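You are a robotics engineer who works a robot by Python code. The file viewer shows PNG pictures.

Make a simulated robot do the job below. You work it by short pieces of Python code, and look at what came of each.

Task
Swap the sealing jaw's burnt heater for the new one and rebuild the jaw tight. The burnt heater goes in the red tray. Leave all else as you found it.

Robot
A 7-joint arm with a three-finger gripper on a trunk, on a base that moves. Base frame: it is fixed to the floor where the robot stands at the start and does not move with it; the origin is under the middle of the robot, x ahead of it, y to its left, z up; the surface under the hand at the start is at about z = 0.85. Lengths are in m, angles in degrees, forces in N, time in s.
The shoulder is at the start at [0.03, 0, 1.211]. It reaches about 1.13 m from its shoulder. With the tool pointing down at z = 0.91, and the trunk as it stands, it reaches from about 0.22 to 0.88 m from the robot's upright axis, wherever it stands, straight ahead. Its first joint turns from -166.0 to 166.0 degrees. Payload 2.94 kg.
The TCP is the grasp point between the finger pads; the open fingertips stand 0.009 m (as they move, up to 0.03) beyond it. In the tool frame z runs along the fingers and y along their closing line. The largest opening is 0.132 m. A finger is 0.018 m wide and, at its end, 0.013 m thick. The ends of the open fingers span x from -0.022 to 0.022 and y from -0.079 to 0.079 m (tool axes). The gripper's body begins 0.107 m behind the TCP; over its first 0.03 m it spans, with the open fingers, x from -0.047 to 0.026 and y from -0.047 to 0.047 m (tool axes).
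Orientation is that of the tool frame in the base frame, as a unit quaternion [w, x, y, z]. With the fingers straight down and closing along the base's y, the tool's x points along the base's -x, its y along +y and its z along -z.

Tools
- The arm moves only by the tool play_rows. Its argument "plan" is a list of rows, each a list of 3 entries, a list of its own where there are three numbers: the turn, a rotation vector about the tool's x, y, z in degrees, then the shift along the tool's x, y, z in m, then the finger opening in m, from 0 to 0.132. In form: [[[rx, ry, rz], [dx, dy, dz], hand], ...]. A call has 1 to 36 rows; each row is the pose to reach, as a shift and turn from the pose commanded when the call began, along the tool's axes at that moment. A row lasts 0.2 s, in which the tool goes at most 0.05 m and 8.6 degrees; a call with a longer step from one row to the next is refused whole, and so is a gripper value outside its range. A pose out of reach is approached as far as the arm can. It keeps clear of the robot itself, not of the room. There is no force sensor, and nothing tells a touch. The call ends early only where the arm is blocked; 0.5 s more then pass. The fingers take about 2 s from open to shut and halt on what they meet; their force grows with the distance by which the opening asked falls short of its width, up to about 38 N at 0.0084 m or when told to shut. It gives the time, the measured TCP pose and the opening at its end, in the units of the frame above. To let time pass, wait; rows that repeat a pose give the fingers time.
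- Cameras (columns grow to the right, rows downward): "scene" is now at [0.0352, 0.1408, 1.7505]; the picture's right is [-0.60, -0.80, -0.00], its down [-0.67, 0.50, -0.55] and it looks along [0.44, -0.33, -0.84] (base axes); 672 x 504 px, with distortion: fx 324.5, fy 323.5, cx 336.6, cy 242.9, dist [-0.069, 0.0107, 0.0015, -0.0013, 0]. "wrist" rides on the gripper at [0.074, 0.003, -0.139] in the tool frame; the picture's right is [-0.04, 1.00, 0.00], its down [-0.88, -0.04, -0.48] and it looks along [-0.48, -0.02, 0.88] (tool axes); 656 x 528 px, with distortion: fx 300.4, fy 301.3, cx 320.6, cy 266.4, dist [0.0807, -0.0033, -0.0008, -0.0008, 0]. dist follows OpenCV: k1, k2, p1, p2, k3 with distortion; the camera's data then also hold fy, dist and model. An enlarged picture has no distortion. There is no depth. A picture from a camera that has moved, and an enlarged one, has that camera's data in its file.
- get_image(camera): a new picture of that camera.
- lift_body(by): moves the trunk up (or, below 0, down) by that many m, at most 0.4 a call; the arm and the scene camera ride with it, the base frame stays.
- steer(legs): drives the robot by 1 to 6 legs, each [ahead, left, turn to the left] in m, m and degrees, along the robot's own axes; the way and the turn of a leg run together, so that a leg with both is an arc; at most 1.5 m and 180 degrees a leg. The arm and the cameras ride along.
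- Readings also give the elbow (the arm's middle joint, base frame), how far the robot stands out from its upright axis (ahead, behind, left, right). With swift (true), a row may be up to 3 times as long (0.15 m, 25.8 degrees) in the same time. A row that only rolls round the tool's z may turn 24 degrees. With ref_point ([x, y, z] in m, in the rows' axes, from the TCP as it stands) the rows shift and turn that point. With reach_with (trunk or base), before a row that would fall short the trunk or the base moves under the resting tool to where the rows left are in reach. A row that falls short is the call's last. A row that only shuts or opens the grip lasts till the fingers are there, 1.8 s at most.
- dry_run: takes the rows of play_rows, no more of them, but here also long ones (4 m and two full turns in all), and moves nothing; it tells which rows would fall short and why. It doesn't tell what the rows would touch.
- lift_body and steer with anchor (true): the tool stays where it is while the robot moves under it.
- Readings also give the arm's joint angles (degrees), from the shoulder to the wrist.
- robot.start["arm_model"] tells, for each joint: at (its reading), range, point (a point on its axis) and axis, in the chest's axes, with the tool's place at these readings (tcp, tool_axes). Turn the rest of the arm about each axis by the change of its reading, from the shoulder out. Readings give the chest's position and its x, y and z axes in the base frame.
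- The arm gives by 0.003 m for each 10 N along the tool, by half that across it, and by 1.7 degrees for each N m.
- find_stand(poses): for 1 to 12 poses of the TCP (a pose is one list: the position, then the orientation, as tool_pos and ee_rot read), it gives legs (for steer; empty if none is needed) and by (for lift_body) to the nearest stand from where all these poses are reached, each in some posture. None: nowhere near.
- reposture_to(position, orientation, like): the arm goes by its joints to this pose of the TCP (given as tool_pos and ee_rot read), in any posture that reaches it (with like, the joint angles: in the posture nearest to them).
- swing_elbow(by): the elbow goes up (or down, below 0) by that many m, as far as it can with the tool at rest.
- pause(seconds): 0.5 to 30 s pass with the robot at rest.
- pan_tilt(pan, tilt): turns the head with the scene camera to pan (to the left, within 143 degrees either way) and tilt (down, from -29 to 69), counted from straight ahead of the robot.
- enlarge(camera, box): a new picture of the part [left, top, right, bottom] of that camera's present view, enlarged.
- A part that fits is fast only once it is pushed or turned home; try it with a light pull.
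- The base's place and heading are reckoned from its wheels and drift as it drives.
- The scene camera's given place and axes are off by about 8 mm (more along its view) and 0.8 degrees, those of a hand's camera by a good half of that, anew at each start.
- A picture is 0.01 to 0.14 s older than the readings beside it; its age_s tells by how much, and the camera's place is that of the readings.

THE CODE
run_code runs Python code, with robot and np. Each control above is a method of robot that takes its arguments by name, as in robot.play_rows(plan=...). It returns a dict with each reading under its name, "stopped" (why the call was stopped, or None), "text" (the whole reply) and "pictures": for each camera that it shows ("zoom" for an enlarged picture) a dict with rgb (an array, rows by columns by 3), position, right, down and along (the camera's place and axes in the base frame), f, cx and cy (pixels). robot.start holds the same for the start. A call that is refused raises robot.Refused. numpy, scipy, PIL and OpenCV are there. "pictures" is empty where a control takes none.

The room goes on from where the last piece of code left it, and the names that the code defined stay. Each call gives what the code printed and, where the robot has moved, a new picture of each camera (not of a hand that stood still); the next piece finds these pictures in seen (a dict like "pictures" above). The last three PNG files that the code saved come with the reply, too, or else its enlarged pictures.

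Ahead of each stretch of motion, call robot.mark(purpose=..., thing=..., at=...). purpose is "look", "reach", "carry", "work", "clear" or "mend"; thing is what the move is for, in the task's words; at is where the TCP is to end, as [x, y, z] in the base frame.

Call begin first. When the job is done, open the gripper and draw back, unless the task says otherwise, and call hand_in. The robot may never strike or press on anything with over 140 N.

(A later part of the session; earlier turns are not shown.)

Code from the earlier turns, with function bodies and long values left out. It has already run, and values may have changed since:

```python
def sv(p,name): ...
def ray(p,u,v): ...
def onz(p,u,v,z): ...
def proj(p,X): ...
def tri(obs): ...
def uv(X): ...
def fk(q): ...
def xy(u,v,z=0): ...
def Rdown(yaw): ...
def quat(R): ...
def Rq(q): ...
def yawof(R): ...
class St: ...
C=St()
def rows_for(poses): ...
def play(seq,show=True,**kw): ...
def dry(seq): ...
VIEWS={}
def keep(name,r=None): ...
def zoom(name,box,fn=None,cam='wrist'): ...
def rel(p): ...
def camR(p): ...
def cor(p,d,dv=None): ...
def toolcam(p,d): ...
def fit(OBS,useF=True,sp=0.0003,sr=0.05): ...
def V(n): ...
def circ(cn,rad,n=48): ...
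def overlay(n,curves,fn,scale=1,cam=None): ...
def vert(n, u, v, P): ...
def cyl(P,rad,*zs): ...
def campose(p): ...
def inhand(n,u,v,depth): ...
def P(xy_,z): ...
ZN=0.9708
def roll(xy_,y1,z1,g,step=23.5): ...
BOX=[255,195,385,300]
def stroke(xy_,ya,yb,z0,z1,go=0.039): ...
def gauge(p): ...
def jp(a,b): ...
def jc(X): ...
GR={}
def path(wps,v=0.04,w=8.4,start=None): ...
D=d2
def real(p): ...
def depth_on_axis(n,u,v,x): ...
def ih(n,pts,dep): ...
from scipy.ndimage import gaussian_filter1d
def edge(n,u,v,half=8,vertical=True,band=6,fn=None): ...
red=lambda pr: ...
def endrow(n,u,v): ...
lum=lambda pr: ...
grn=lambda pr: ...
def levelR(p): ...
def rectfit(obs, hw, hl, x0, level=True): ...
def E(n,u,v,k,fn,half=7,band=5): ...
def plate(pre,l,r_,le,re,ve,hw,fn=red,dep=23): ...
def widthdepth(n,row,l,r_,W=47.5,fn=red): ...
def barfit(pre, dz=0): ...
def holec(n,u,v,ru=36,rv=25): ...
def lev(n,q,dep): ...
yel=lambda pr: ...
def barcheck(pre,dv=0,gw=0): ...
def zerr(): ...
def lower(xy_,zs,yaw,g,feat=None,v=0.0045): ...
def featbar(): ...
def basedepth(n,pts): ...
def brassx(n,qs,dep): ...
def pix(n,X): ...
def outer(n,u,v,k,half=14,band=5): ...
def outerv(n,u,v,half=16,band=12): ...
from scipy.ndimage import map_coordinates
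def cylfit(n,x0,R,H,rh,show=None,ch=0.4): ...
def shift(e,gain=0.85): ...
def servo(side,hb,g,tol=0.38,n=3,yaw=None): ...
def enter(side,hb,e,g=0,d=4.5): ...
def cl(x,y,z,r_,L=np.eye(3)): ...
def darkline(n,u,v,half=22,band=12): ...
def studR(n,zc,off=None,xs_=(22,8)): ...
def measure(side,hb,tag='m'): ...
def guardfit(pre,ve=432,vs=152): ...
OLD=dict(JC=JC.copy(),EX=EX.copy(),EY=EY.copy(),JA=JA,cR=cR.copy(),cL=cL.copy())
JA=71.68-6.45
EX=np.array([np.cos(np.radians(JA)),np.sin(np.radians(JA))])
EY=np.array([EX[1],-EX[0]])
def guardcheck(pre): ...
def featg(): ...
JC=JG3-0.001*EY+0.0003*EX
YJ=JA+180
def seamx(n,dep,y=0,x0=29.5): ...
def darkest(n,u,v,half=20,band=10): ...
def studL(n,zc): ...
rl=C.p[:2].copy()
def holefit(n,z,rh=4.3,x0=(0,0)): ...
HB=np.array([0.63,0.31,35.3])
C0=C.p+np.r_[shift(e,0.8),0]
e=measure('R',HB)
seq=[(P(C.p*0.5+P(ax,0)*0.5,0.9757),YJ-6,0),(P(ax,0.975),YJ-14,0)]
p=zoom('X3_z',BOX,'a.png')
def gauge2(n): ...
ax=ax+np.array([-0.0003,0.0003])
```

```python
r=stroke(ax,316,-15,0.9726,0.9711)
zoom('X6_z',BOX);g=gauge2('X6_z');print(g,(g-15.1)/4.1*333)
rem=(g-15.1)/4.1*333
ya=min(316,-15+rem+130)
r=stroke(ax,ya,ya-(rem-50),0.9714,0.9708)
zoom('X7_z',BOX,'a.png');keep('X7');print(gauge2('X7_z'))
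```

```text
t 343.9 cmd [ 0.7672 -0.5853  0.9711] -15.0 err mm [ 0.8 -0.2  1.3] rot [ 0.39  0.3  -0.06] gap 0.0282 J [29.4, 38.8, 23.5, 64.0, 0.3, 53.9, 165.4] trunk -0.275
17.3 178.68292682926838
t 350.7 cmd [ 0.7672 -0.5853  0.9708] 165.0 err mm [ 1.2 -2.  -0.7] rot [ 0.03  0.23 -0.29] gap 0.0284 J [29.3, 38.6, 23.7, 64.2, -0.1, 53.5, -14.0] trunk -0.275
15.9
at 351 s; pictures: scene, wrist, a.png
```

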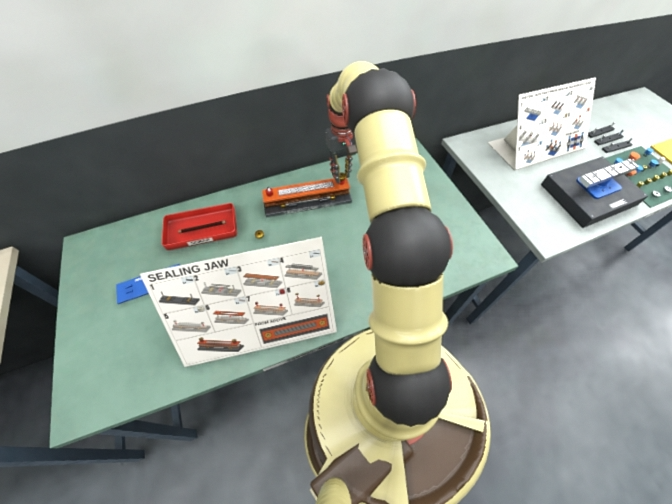

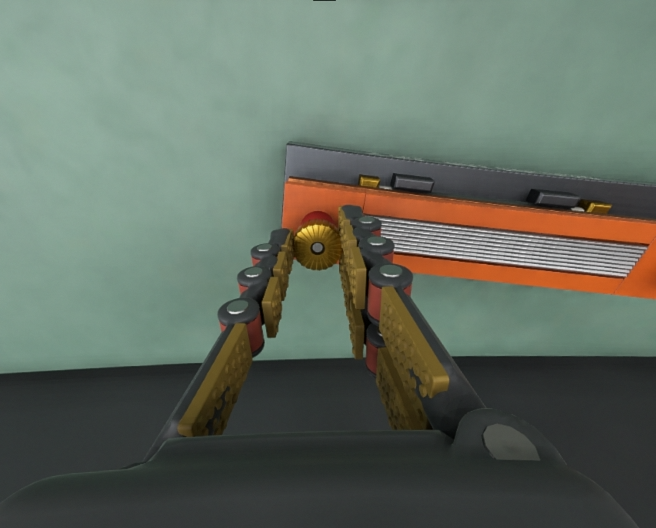

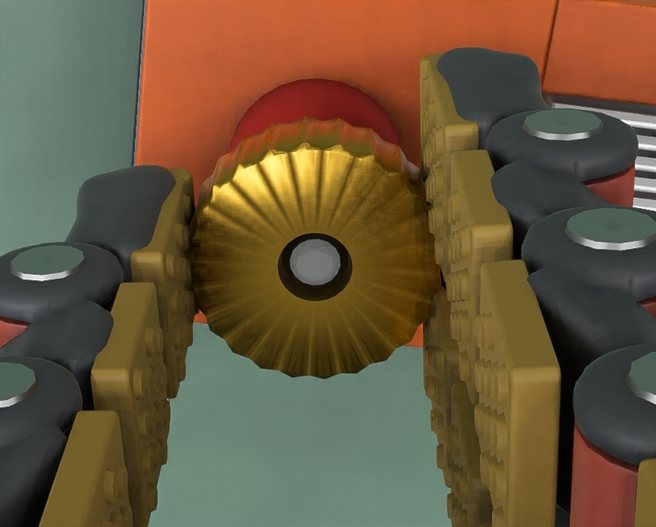

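```python
def phase(n):
    h=holefit(n,21.3)[0];cam=toolcam(VIEWS[n],D);im=VIEWS[n]['rgb'].astype(float).mean(2)
    a=np.radians(np.arange(125,235,0.5));tot=0
    for r_ in (14.4,14.7,15.0):
        q=proj(cam,np.stack([h[0]+r_*np.cos(a),h[1]+r_*np.sin(a),21.3+0*a],1)/1e3)
        rgb=VIEWS[n]['rgb'].astype(float);v=map_coordinates((rgb[...,0]-rgb[...,2])/(rgb.sum(2)+10)*(rgb[...,1]/(rgb[...,0]+10)>0.6),[q[:,1],q[:,0]],order=1)
        v=v-gaussian_filter1d(v,15);tot=tot+(v*np.exp(-24j*a)).sum()
    return round(-np.degrees(np.angle(tot))/24,2)
def jawL():
    p=robot.enlarge(camera='scene',box=[255,178,305,222])['pictures']['zoom'];im=p['rgb'].astype(float)
    m=(im[...,0]>150)&(im[...,1]<55)&(im[...,2]<60);ys,xs=np.nonzero(m)
    return np.round(onz(p,xs.mean(),ys.mean(),0.93)[:2]*1e3,1)
def rz():
    p=zoom('tz',BOX,'a.png');Rt=real(p)[1];return round(((yawof(Rt)-C.yaw+180)%360)-180,2)
def status(): 
    e=rz();o=(round(C.yaw,1),e,phase('tz'),gauge2('tz'),jawL(),C.last['finger_gap']);print('yaw, lag, knurl, gauge, jaw, gap',*o);return o
s0=status()
play([(C.p.copy(),C.yaw-d,0) for d in (12,26,38)],show=False);s1=status()
for i in range(6):
    if s1[1]>0.5 or abs((s1[2]-s0[2]+7.5)%15-7.5)>1.5: break
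    play([(C.p.copy(),C.yaw-d,0) for d in (5,10)],show=False);s1=status()
```

```text
yaw, lag, knurl, gauge, jaw, gap 165.0 -0.32 -2.01 15.9 [ 880.6 -359.5] 0.0284
yaw, lag, knurl, gauge, jaw, gap 127.0 -0.04 -2.17 15.4 [ 881.5 -359. ] 0.0284
yaw, lag, knurl, gauge, jaw, gap 117.0 0.01 -2.22 15.2 [ 882.5 -358.7] 0.0284
yaw, lag, knurl, gauge, jaw, gap 107.0 -0.0 -2.34 15.2 [ 883.  -359.3] 0.0284
yaw, lag, knurl, gauge, jaw, gap 97.0 0.4 -2.89 15.0 [ 882.1 -360. ] 0.0281
yaw, lag, knurl, gauge, jaw, gap 87.0 0.39 -4.03 15.1 [ 881.6 -359.5] 0.0281
at 355 s; pictures: scene, wrist, a.png
```

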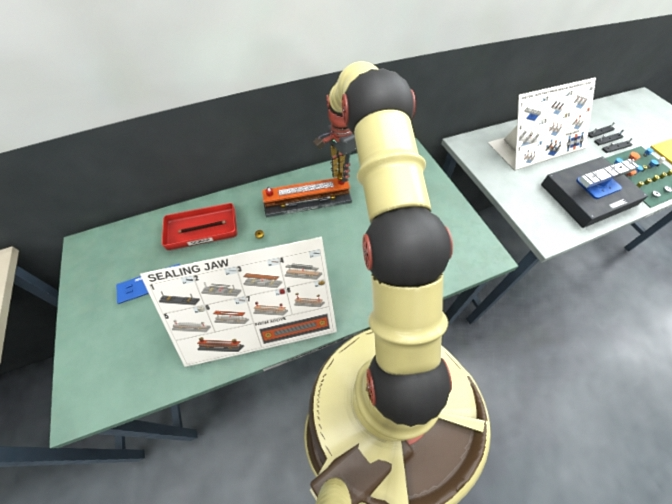

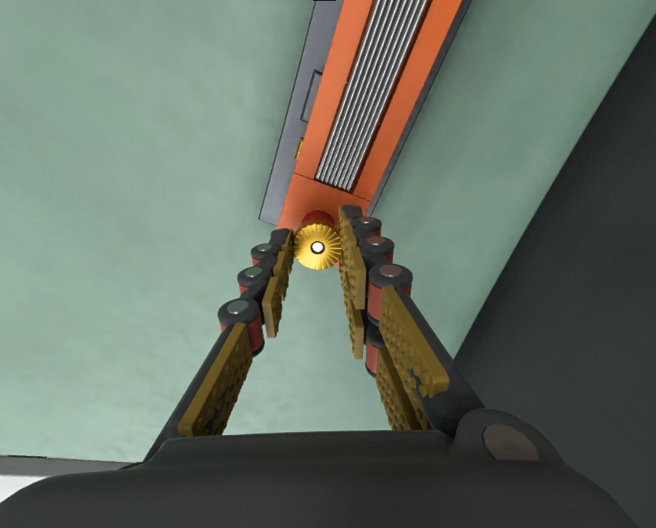

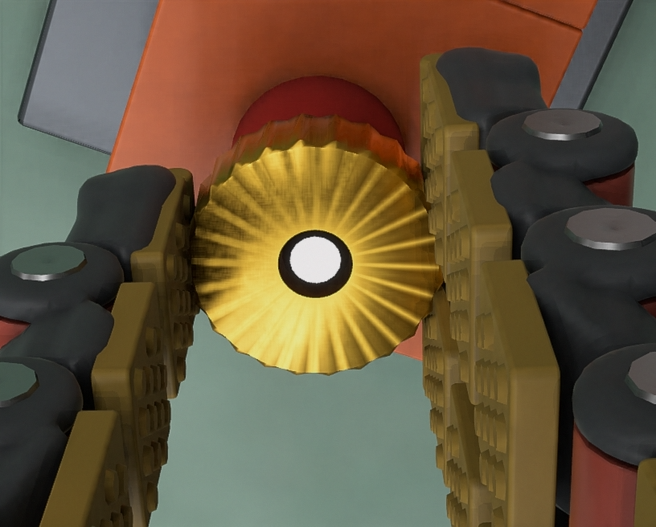

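```python
for i in range(6):
    s0=s1
    play([(C.p.copy(),C.yaw-d,0) for d in (3,6)],show=False);s1=status()
    sl=abs((s1[2]-s0[2]+7.5)%15-7.5)
    if s1[1]>1.6 or sl>3.5 or np.linalg.norm(s1[4]-[882,-359.4])>4: break
```

```text
yaw, lag, knurl, gauge, jaw, gap 81.0 0.52 6.25 14.9 [ 881.5 -359.4] 0.0281
at 355 s; pictures: scene, wrist, a.png
```

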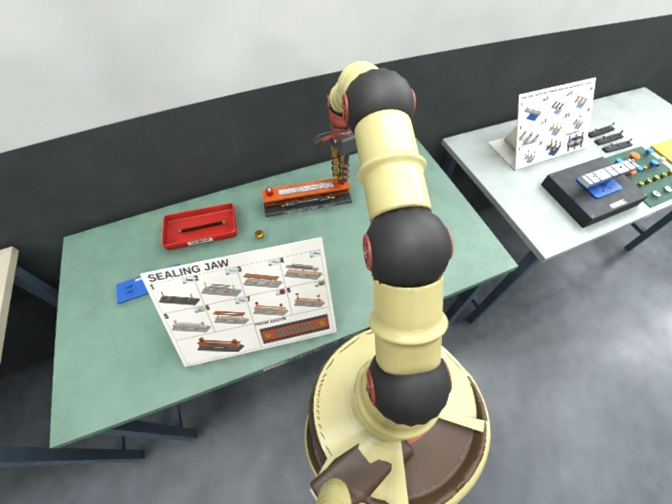

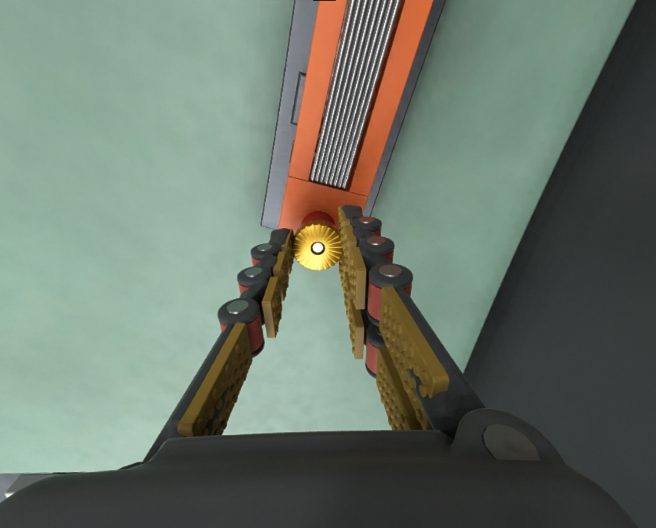

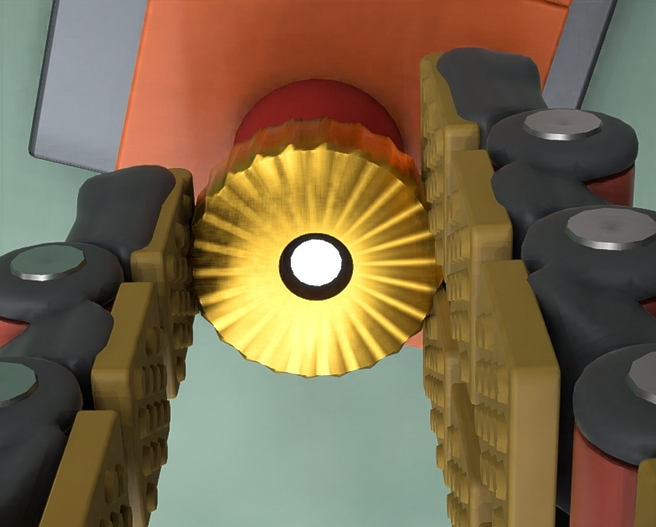

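```python
print('first loosening',phase('N0_z'),phase('N1_z'),phase('N2_z'),'left',phase('L0_z'),phase('L1_z'))
for i in range(2):
    play([(C.p.copy(),C.yaw-d,0) for d in (3.5,7)],show=False);s1=status()
```

```text
first loosening 2.65 1.85 1.49 left -6.91 -6.9
yaw, lag, knurl, gauge, jaw, gap 74.0 0.51 -0.37 15.0 [ 881.1 -359.7] 0.0281
yaw, lag, knurl, gauge, jaw, gap 67.0 0.38 -7.39 15.0 [ 880.8 -359.8] 0.0281
at 357 s; pictures: scene, wrist, a.png
```

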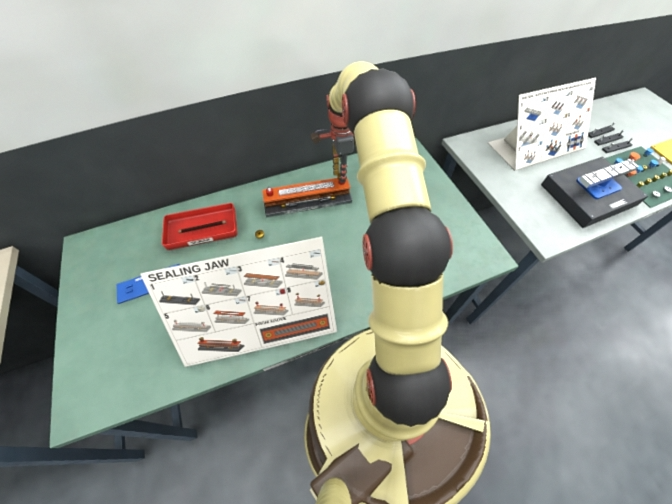

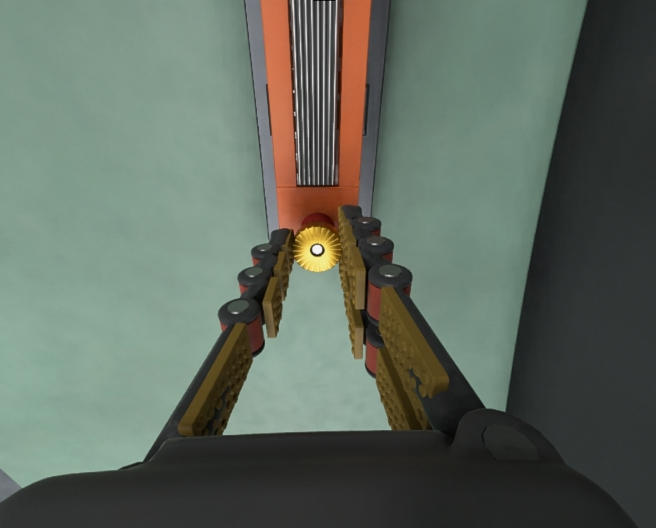

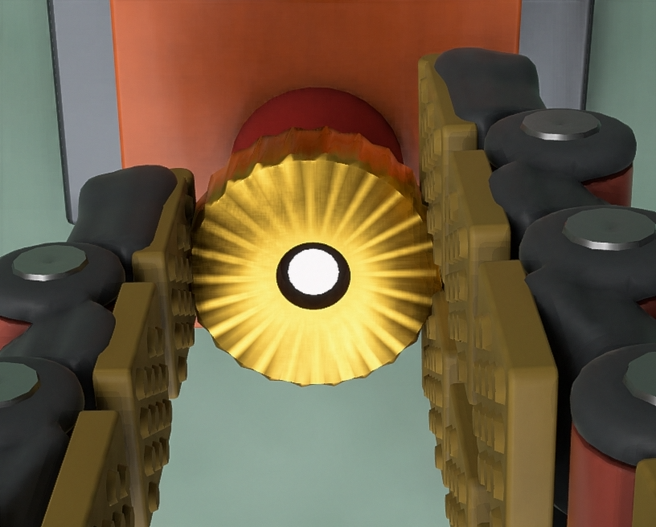

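```python
robot.mark(purpose='clear',thing='right knurled nut',at=list(map(float,P(ax,1.0))))
play([(C.p.copy(),C.yaw,0.042)],show=False)
t=GR['nutL']['p']-[0,0,0.0002]
robot.mark(purpose='reach',thing='left knurled nut',at=list(map(float,t)))
r=play(path([(P(ax,1.0),75,0.043,0.018),(P(jp(0.03,-0.06),1.0),135,0.044),(P(t,0.945),195,0.044),(P(t,0.91),207,0.044,0.025),(t,210,0.042,0.014)]))
zoom('Y0_z',BOX,'a.png');h=holefit('Y0_z',21.3);print(h,real(VIEWS['Y0_z'])[0])
```

```text
t 363.2 cmd [ 0.7872 -0.2575  0.8833] 210.0 err mm [ 2.  -0.7  0.1] rot [-0.03  0.11  0.27] gap 0.0421 J [2.1, 35.0, 30.7, 75.4, 0.1, 38.7, -32.5] trunk -0.275
(array([-1.77, -0.25,  4.39]), 0.09) [ 0.7879 -0.2575  0.8839]
at 363 s; pictures: scene, wrist, a.png
```

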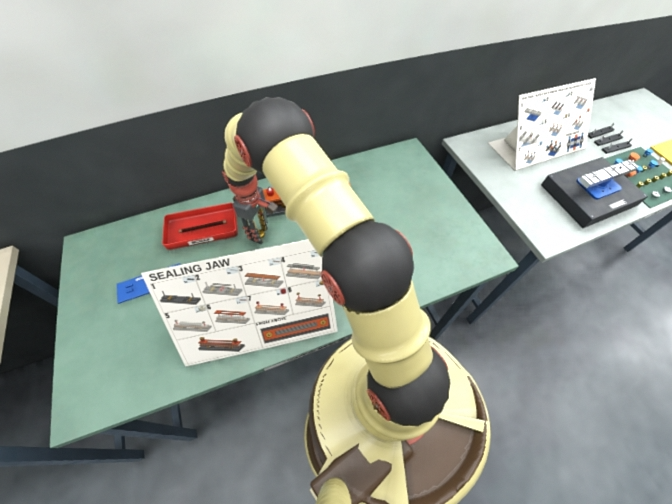

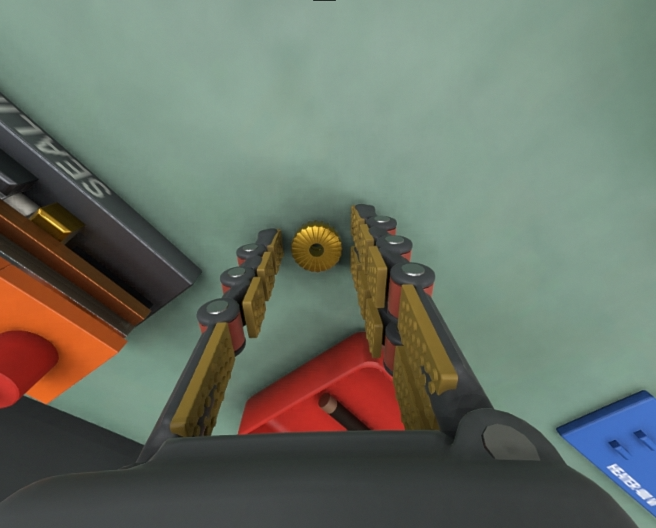

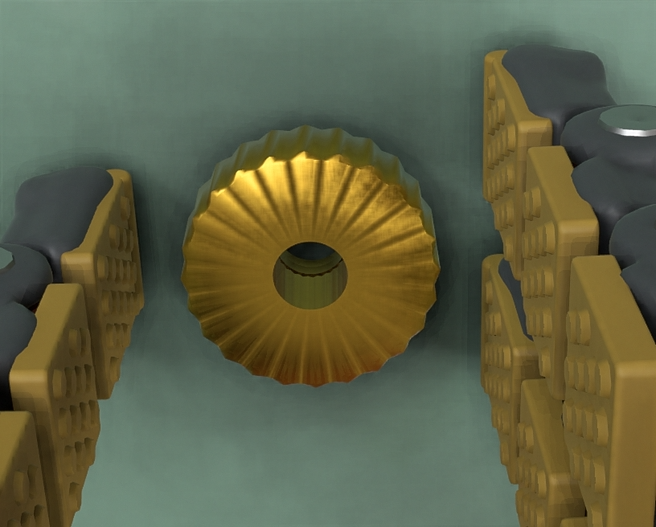

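```python
t=t+C.R@np.array([-0.0009,-0.0002,0])
r=play([(t,210,0.038),(t,210,0.0)])
zoom('Y1_z',BOX,'a.png');h=holefit('Y1_z',21.3)[0];dep=(140.3+21.3)*4.335/h[2]-140.3
dep=0.5*dep+0.5*(real(VIEWS['Y1_z'])[0][2]-0.8634)*1e3;h=holefit('Y1_z',dep)[0];print(dep,h)
HB=np.array([h[0],h[1],dep+14])
# the left sleeve was centred at rl with its hole at (-0.95,-0.12) and the stud 0.6 further in -y
nl=rl+(HB[0]+0.95)/1e3*EX+(HB[1]+0.12+0.5)/1e3*EY
robot.mark(purpose='carry',thing='left knurled nut',at=list(map(float,P(nl,0.977))))
r=play(path([(P(t,0.92),215,0,0.025),(P(nl*0.55+t[:2]*0.45,0.998),235,0,0.04),(P(nl,1.002),YJ,0,0.025),(P(nl,0.9875),YJ,0,0.008)]))
e=measure('L',HB);print(C.p)
```

```text
t 364.7 cmd [ 0.7881 -0.2573  0.8833] 210 err mm [ 1.4 -0.6 -0.2] rot [-0.23  0.41  0.13] gap 0.0282 J [2.0, 35.2, 30.6, 75.2, -0.1, 39.0, -32.2] trunk -0.275
19.493843274588734 [-0.28  0.38  4.35]
t 367.7 cmd [ 0.8717 -0.3585  0.9875] 245.23 err mm [ 0.7  0.5 -1. ] rot [0.13 0.22 0.02] gap 0.0282 J [9.7, 41.5, 20.2, 61.2, 0.2, 56.9, -75.1] trunk -0.275
stud-hole [-0.22 -0.98  4.46] [-0.01  0.01  0.01 -0.01] [27.65 27.75]
[ 0.8717 -0.3585  0.9875]
at 368 s; pictures: scene, wrist, a.png, b.png
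```

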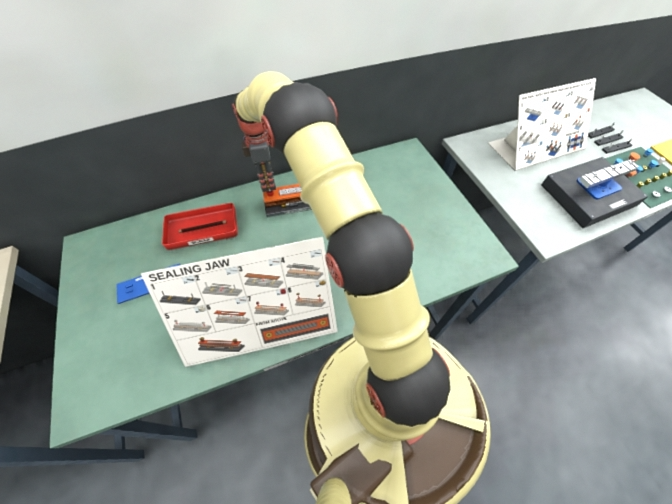

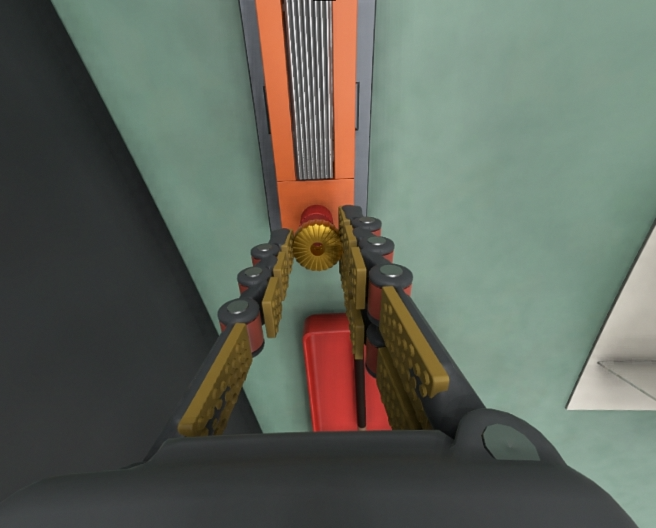

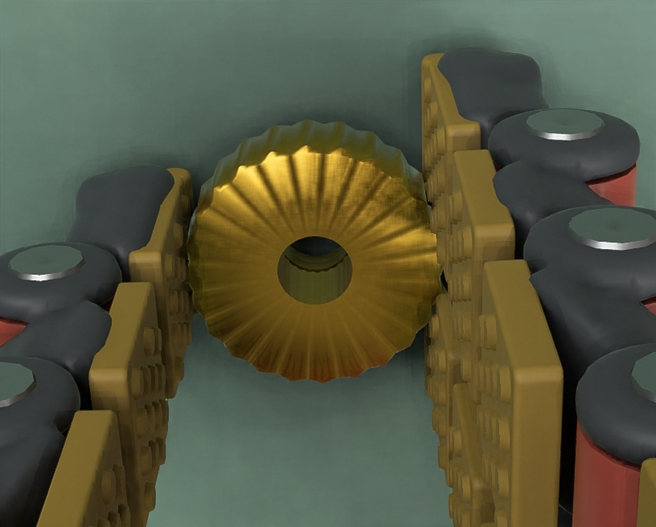

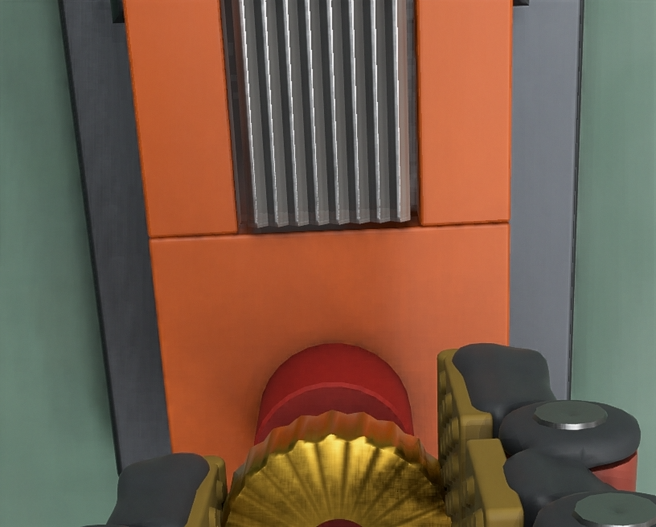

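```python
play([(C.p+np.r_[shift(e,0.85),-0.002],YJ,0)],show=False);e=measure('L',HB)
if np.linalg.norm(e[:2])>0.5:
    play([(C.p+np.r_[shift(e,0.7),-0.0005],YJ,0)],show=False);e=measure('L',HB)
if np.linalg.norm(e[:2])<0.6:
    C0=C.p+np.r_[shift(e,0.7),0];dz=(e[2]+7.2)/1e3
    play([(C0-[0,0,dz*k/4],YJ,0) for k in (1,2,3,4)],show=False)
    e=measure('L',HB)
zoom('Y2_z',BOX,'a.png');print(C.p)
```

```text
stud-hole [0.22 0.07 3.31] [-0.  0.  0. -0.] [28.09 28.18]
stud-hole [-0.18  0.47 -6.77] [-0.  0.  0. -0.] [27.69 27.79]
[ 0.8725 -0.3588  0.975 ]
at 369 s; pictures: scene, wrist, b.png, a.png
```

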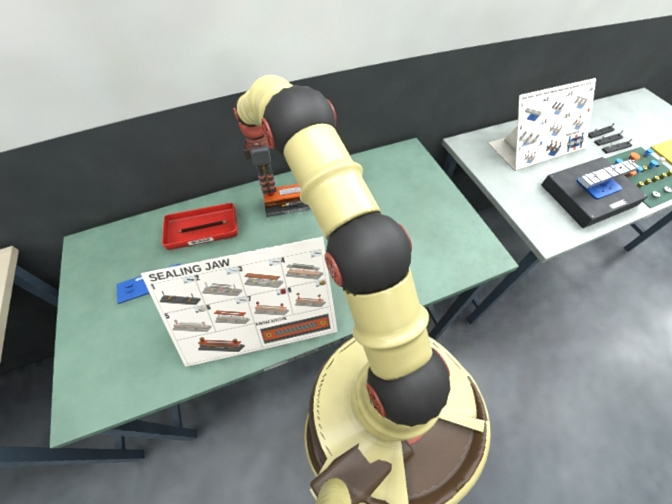

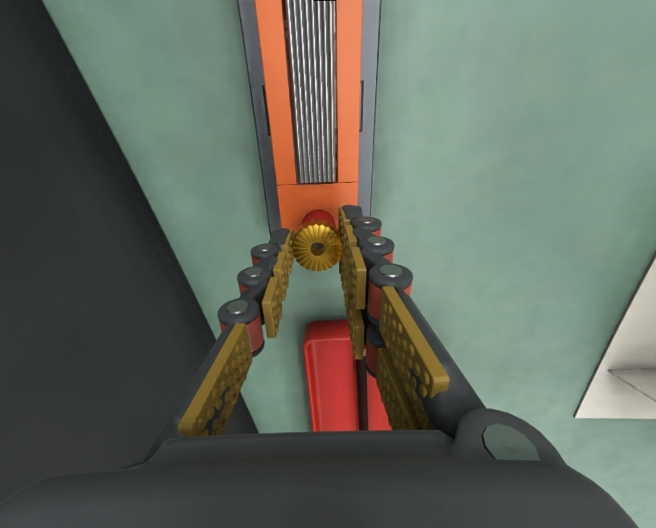

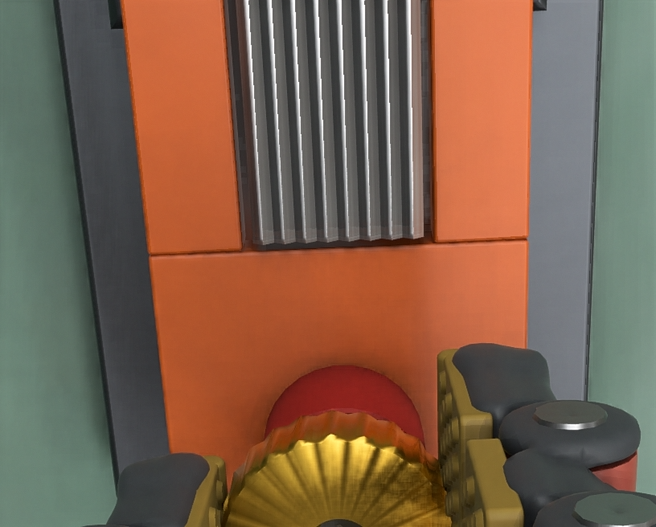

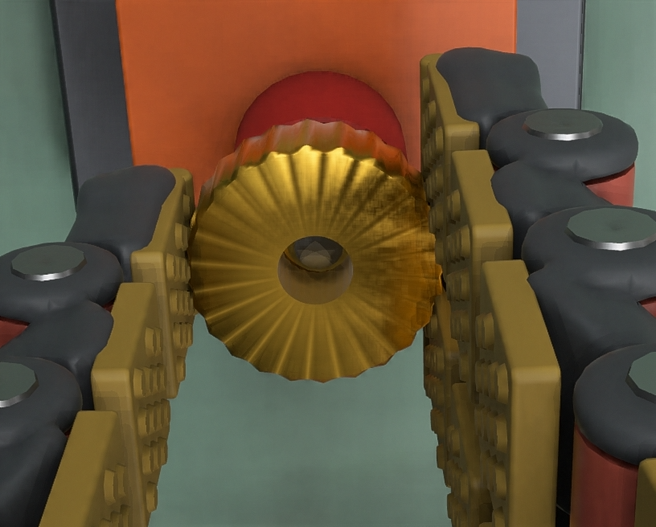

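```python
axL=C.p[:2]+(C.R@np.array([-0.0004,0.0008,0]))[:2];print(axL)
robot.mark(purpose='work',thing='left knurled nut',at=list(map(float,P(axL,ZN))))
play([(P(C.p*0.5+P(axL,0)*0.5,0.9737),YJ-6,0),(P(axL,0.973),YJ-14,0)],show=False)
r=play(roll(axL,5,0.9718,0.0))
zoom('Y3_z',BOX,'a.png');g=gauge2('Y3_z');print(g)
if g<31.5:
    for k in range(2):
        z0=ZN+(g-15.1)/4.1*0.00125
        r=stroke(axL,336,5,z0,z0-0.0015)
        zoom('Y4_z',BOX,'b.png');g2=gauge2('Y4_z');print(g2)
        if abs(g-g2-4.1)>1.2: break
        g=g2
```

```text
[ 0.8719 -0.3581]
t 372.9 cmd [ 0.8719 -0.3581  0.9718] 5.0 err mm [0.1 0.3 0.8] rot [ 0.44  0.36 -0.07] gap 0.0278 J [9.7, 42.8, 20.5, 60.4, 0.4, 56.4, 165.1] trunk -0.275
30.4
t 381.6 cmd [ 0.8719 -0.3581  0.974 ] 5.0 err mm [ 0.3 -1.4  1.7] rot [ 0.23  0.01 -0.19] gap 0.0279 J [9.7, 41.9, 21.2, 60.8, 0.2, 55.6, 165.2] trunk -0.275
26.0
t 390.2 cmd [ 0.8719 -0.3581  0.9726] 5.0 err mm [ 0.2 -1.   0.8] rot [0.1  0.35 0.04] gap 0.0281 J [9.7, 42.4, 21.1, 60.1, 0.3, 56.4, 165.0] trunk -0.275
21.7
at 390 s; pictures: scene, wrist, a.png, b.png
```

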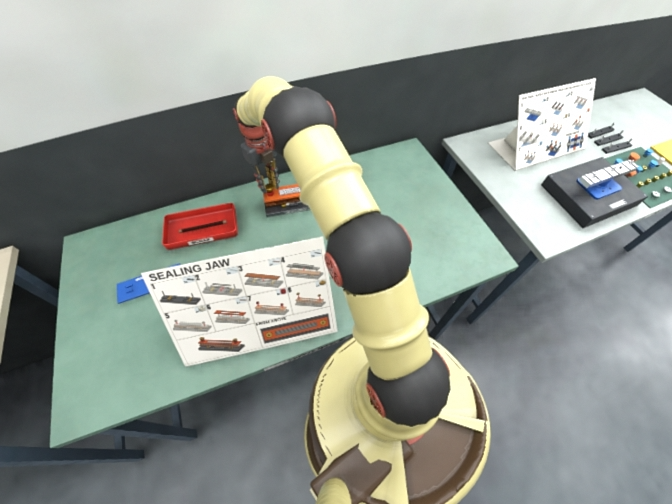

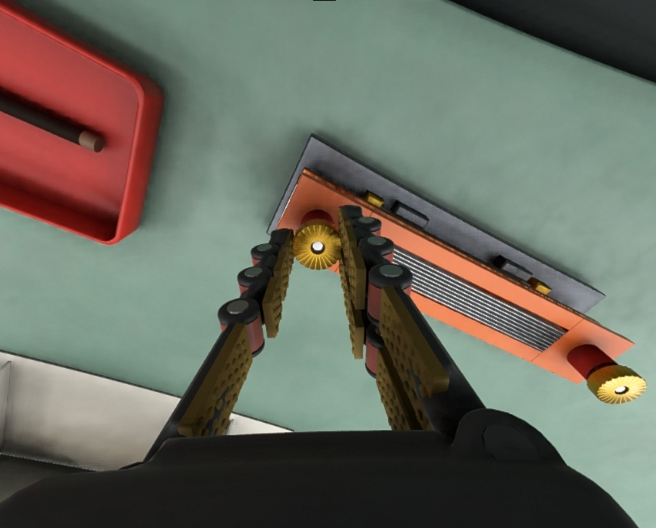

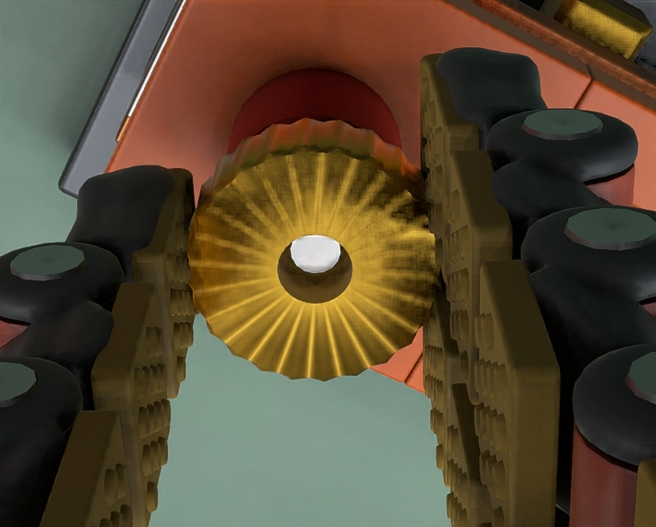

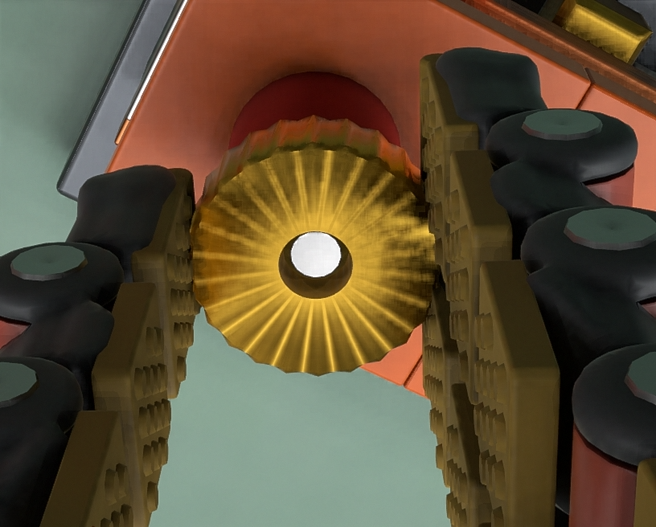

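```python
r=stroke(axL,336,5,0.9727,0.9712)
zoom('Y5_z',BOX);g=gauge2('Y5_z');print(g)
rem=(g-17.3)/4.1*333+209;print(rem)
ya=min(336,60+rem+15)
r=stroke(axL,ya,ya-(rem-25),0.9714,0.9707)
def jawR():
    p=zoom('tj',[0,0,656,528]);return ''
def status():
    e=rz();o=(round(C.yaw,1),e,phase('tz'),gauge2('tz'),C.last['finger_gap']);print('yaw, lag, knurl, gauge, gap',*o);return o
s1=status()
```

```text
t 398.8 cmd [ 0.8719 -0.3581  0.9712] 5.0 err mm [ 0.6 -1.6  0.7] rot [ 0.    0.   -0.19] gap 0.0284 J [9.7, 42.1, 21.5, 60.5, 0.2, 55.6, 165.3] trunk -0.275
17.7
241.48780487804868
t 406.6 cmd [ 0.8719 -0.3581  0.9707] 100.0 err mm [-0.1 -1.2  1.5] rot [-0.16 -0.01 -0.02] gap 0.028 J [9.6, 42.0, 21.6, 60.5, 0.0, 55.5, 70.2] trunk -0.275
yaw, lag, knurl, gauge, gap 100.0 -0.01 -2.34 15.1 0.028
at 407 s; pictures: scene, wrist, a.png
```

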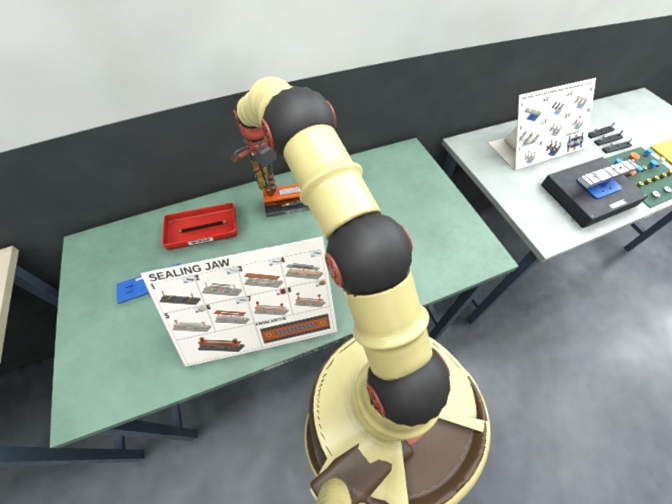

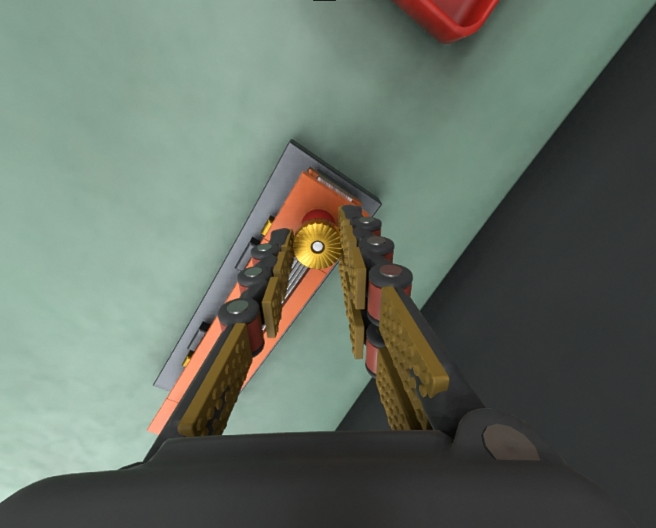

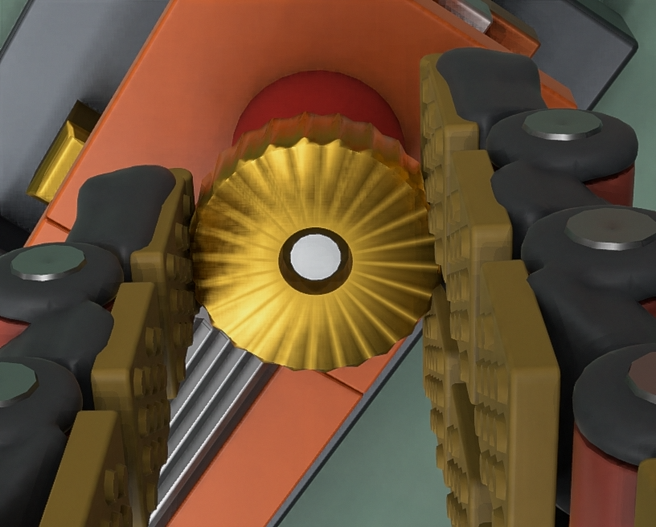

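```python
play([(C.p.copy(),C.yaw-d,0) for d in (6,13,20)],show=False);s1=status()
full=0
for i in range(7):
    s0=s1
    play([(C.p.copy(),C.yaw-d,0) for d in (3.5,7)],show=False);s1=status()
    sl=(s0[2]-s1[2]+3)%15-3
    if sl>5.5: full+=1
    if full>=2 or s1[1]>1.6: break
```

```text
yaw, lag, knurl, gauge, gap 80.0 0.53 7.37 15.2 0.028
yaw, lag, knurl, gauge, gap 73.0 0.52 0.37 14.8 0.028
yaw, lag, knurl, gauge, gap 66.0 0.56 -6.61 15.1 0.028
at 409 s; pictures: scene, wrist, a.png
```

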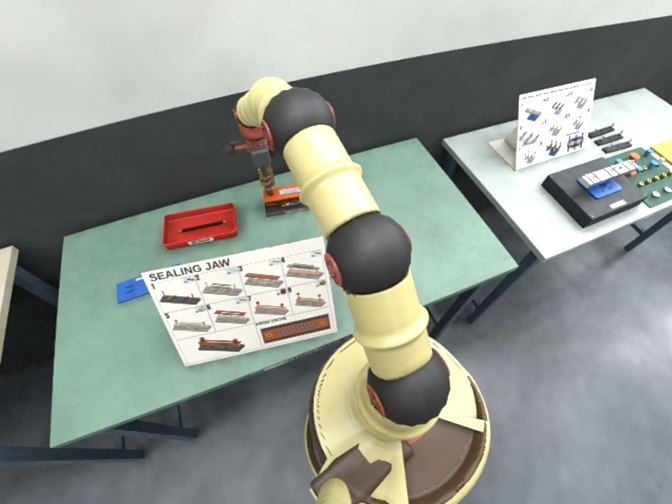

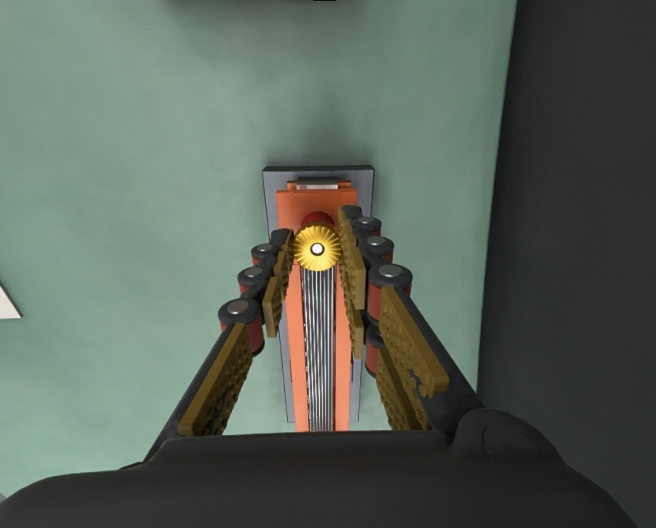

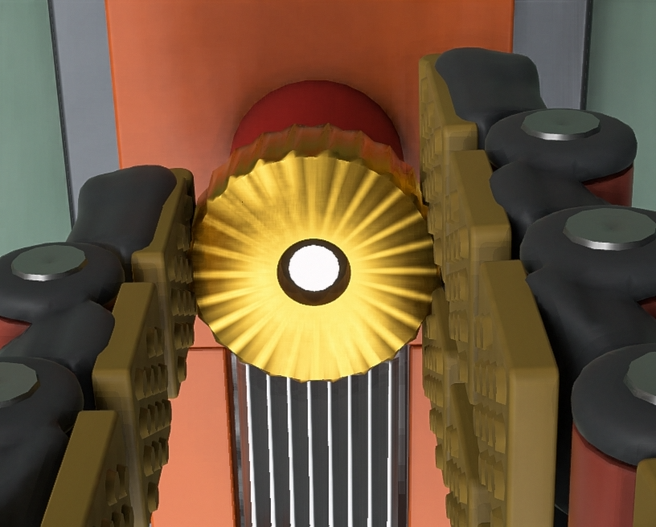

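```python
print(C.p, C.yaw, C.g)
print('JC',JC,'EX',EX,'EY',EY,'JA',JA)
print(OLD)
print({k:v for k,v in C.last.items() if k not in ('pictures','text')})
zoom('chk0',[230,135,380,255],'a.png',cam='scene')
```

```text
[ 0.8719 -0.3581  0.9707] 66.0 0
JC [ 0.8176 -0.4714] EX [0.419 0.908] EY [ 0.908 -0.419] JA 65.23
{'JC': array([ 0.8367, -0.4741]), 'EX': array([0.3143, 0.9493]), 'EY': array([ 0.9493, -0.3143]), 'JA': 71.68, 'cR': array([ 0.7975, -0.5923]), 'cL': array([ 0.8758, -0.3558])}
{'stopped': None, 'clock': 408.8, 'tool_pos': [0.8729, -0.359, 0.9708], 'ee_rot': [-0.002, 0.836, 0.549, -0.002], 'finger_gap': 0.028, 'joint angles': [9.6, 42.4, 21.3, 60.1, 0.1, 56.1, 103.8], 'elbow': [0.5068, -0.2943, 1.4406], "joints allow a turn about the tool's z of": [60.0, -270.0], 'trunk travel left (down, up)': [-0.275, 0.265], 'robot x, y, heading': [0.1112, -0.2331, 0.3], 'stands out': [0.819, 0.29, 0.27, 0.27], 'chest position': [0.1179, -0.2341, 1.213], 'chest axes': [[1.0, -0.0017, -0.0063], [0.0017, 1.0, -0.0003], [0.0063, 0.0003, 1.0]], 'head pan, tilt': [-36.9, 56.5]}
at 409 s; pictures: a.png
```

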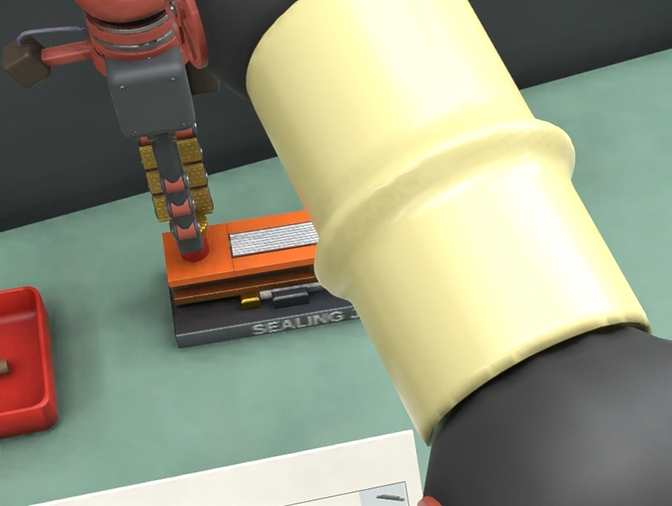

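```python
goal=np.array([0.70,-0.62,1.08])
robot.mark(purpose='clear',thing='left knurled nut of the sealing jaw',at=[float(x) for x in goal])
p0=C.p.copy()
seq=[(p0.copy(),C.yaw,0.045)]
seq+=path([(P(p0,1.035),66,0.045,0.03),(goal,50,0.08,0.045)],start=(p0,C.yaw,0.045))
for q in seq: print(np.round(q[0],3),round(q[1],1),round(q[2],3))
r=play(seq)
```

```text
[ 0.872 -0.358  0.971] 66.0 0.045
[ 0.872 -0.358  0.982] 66.0 0.045
[ 0.872 -0.358  1.009] 66.0 0.045
[ 0.867 -0.366  1.033] 65.5 0.046
[ 0.847 -0.396  1.042] 63.7 0.05
[ 0.824 -0.432  1.048] 61.5 0.055
[ 0.801 -0.467  1.054] 59.4 0.06
[ 0.778 -0.502  1.06 ] 57.2 0.064
[ 0.755 -0.537  1.066] 55.1 0.069
[ 0.731 -0.572  1.072] 52.9 0.074
[ 0.709 -0.606  1.078] 50.9 0.078
[ 0.7  -0.62  1.08] 50.0 0.08
t 412.5 cmd [ 0.7  -0.62  1.08] 50.0 err mm [ 2.5 -1.4 -1.5] rot [ 0.1  -0.21  0.16] gap 0.0797 J [34.7, 27.0, 22.4, 71.4, 0.3, 58.9, 95.0] trunk -0.275
at 412 s; pictures: scene, wrist
```

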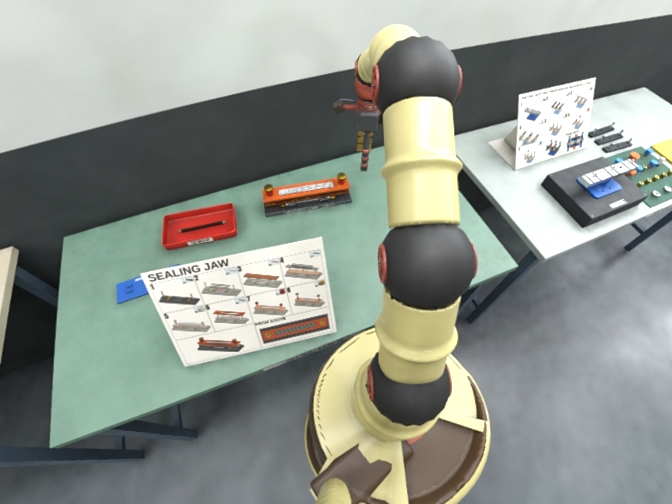

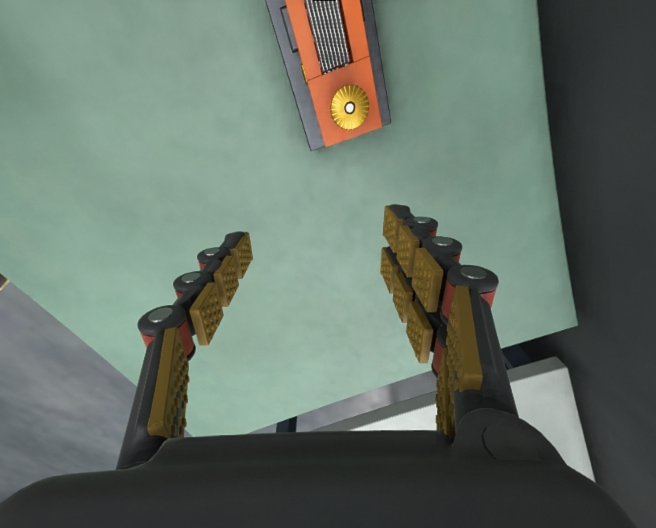

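```python
zoom('fin1',[250,150,365,236],'a.png',cam='scene')
zoom('fin2',[105,190,255,310],'b.png',cam='scene')
zoom('fin3',[135,228,345,380],'c.png',cam='scene')
print([k for k in VIEWS][:40])
```

```text
['A', 'A_R', 'A_L', 'A_f2', 'A_f1', 'B', 'B_R', 'B_f1', 'B_top', 'C', 'C_R', 'C_f', 'C_L', 'C_M', 'N0', 'N0_z', 'N1', 'N1_z', 'N2', 'N2_z', 'N3', 'N3_z', 'N4_z', 'N5_z', 'N6_z', 'P1_z', 'P2_z', 'E', 'E_z', 'E_r', 'E_t', 'L0_z', 'L1_z', 'L2_z', 'L2_h', 'L2_t', 'L3_z', 'L4_z', 'L5_z', 'P3_z']
at 412 s; pictures: a.png, b.png, c.png
```

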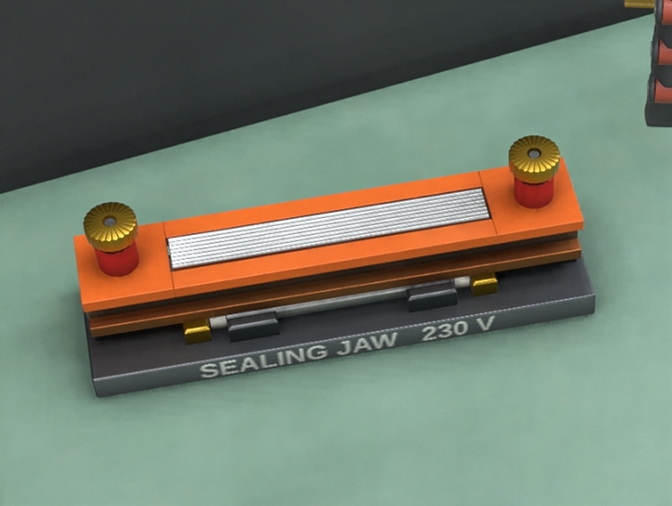

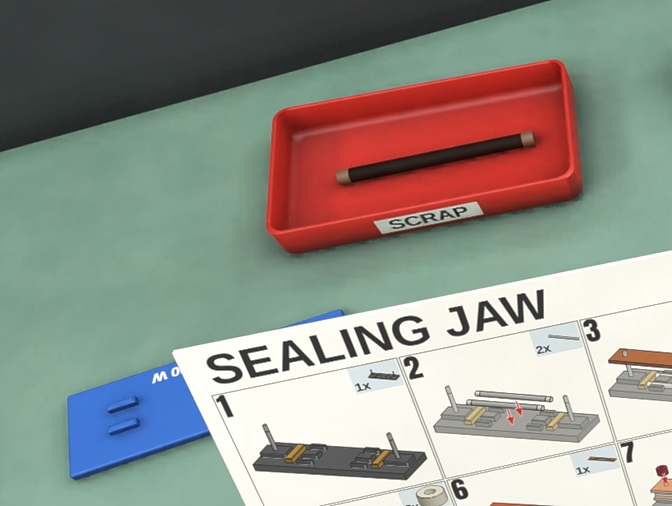

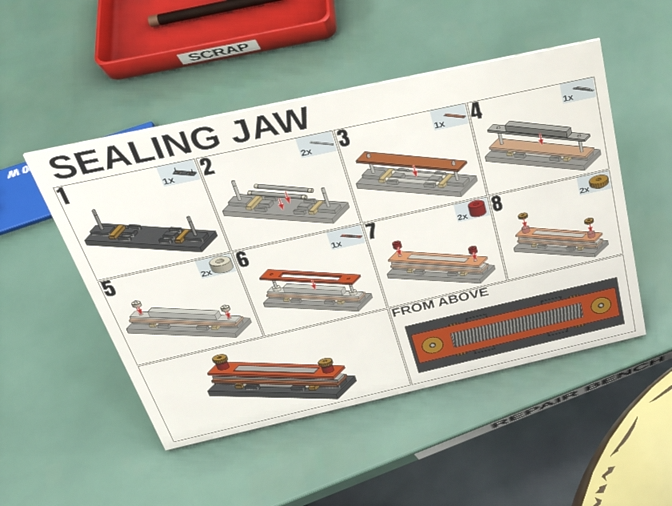

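```python
v=VIEWS['fin1']
def hit(v,u,w,z):
    d=np.array(v['along'])+np.array(v['right'])*(u-v['cx'])/v['f']+np.array(v['down'])*(w-v['cy'])/v['f']
    o=np.array(v['position']);return o+d*(z-o[2])/d[2]
L=hit(v,110,222,0.95);Rr=hit(v,534,155,0.95)
print(L,Rr,np.linalg.norm(L-Rr),np.degrees(np.arctan2(*(L-Rr)[1::-1])),(L+Rr)/2, OLD['JC'])
print([k for k in VIEWS if 'position' in VIEWS[k] and VIEWS[k]['position'][2]>1.5])
```

```text
[ 0.8858 -0.3627  0.95  ] [ 0.7815 -0.5906  0.95  ] 0.2505694944630879 65.39969486785743 [ 0.8337 -0.4767  0.95  ] [ 0.8367 -0.4741]
['S_j', 'S_j2', 'S_j3', 'S_j4', 'S_j5', 'chk0', 'fin1', 'fin2', 'fin3']
at 412 s; pictures: none, as the robot has not moved
```

```python
for k in ['S_j','S_j2','S_j3','S_j4','S_j5','fin1']: print(k,np.round(VIEWS[k]['position'],3),round(VIEWS[k]['f']))
sv(VIEWS['S_j'],'a.png')
```

```text
S_j [ 0.15  -0.092  1.75 ] 2157
S_j2 [ 0.151 -0.092  1.75 ] 2157
S_j3 [ 0.152 -0.093  1.75 ] 2157
S_j4 [ 0.155 -0.093  1.753] 2154
S_j5 [ 0.154 -0.092  1.753] 1965
fin1 [ 0.151 -0.094  1.753] 1877
at 412 s; pictures: a.png
```

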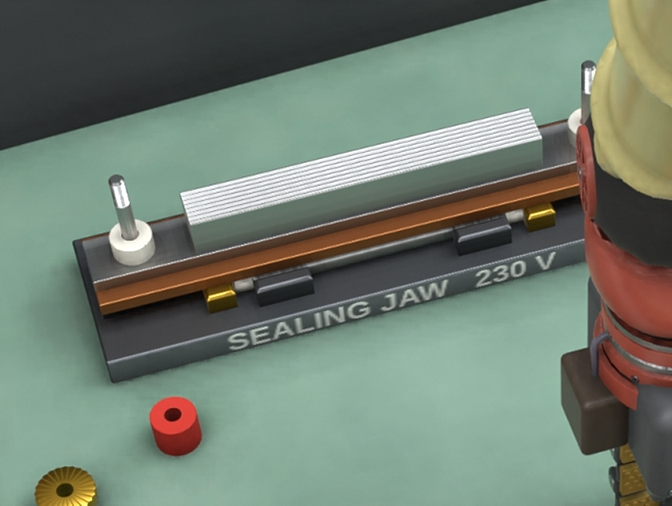

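```python
v=VIEWS['S_j']
L0=hit(v,117,179,0.95);R0=hit(v,588,65,0.95)
print(L0,R0,np.linalg.norm(L0-R0),np.degrees(np.arctan2(*(L0-R0)[1::-1])))
print('shift L',np.linalg.norm(L-L0),'R',np.linalg.norm(Rr-R0),'centre',np.linalg.norm((L+Rr-L0-R0)/2))
```

```text
[ 0.8907 -0.3603  0.95  ] [ 0.8131 -0.5978  0.95  ] 0.24994006620049297 71.89996455543537
shift L 0.005495090919744235 R 0.03239249324415253 centre 0.018393755714526196
at 412 s; pictures: none, as the robot has not moved
```

Request:
hand_in()

```text
Handed in.
```

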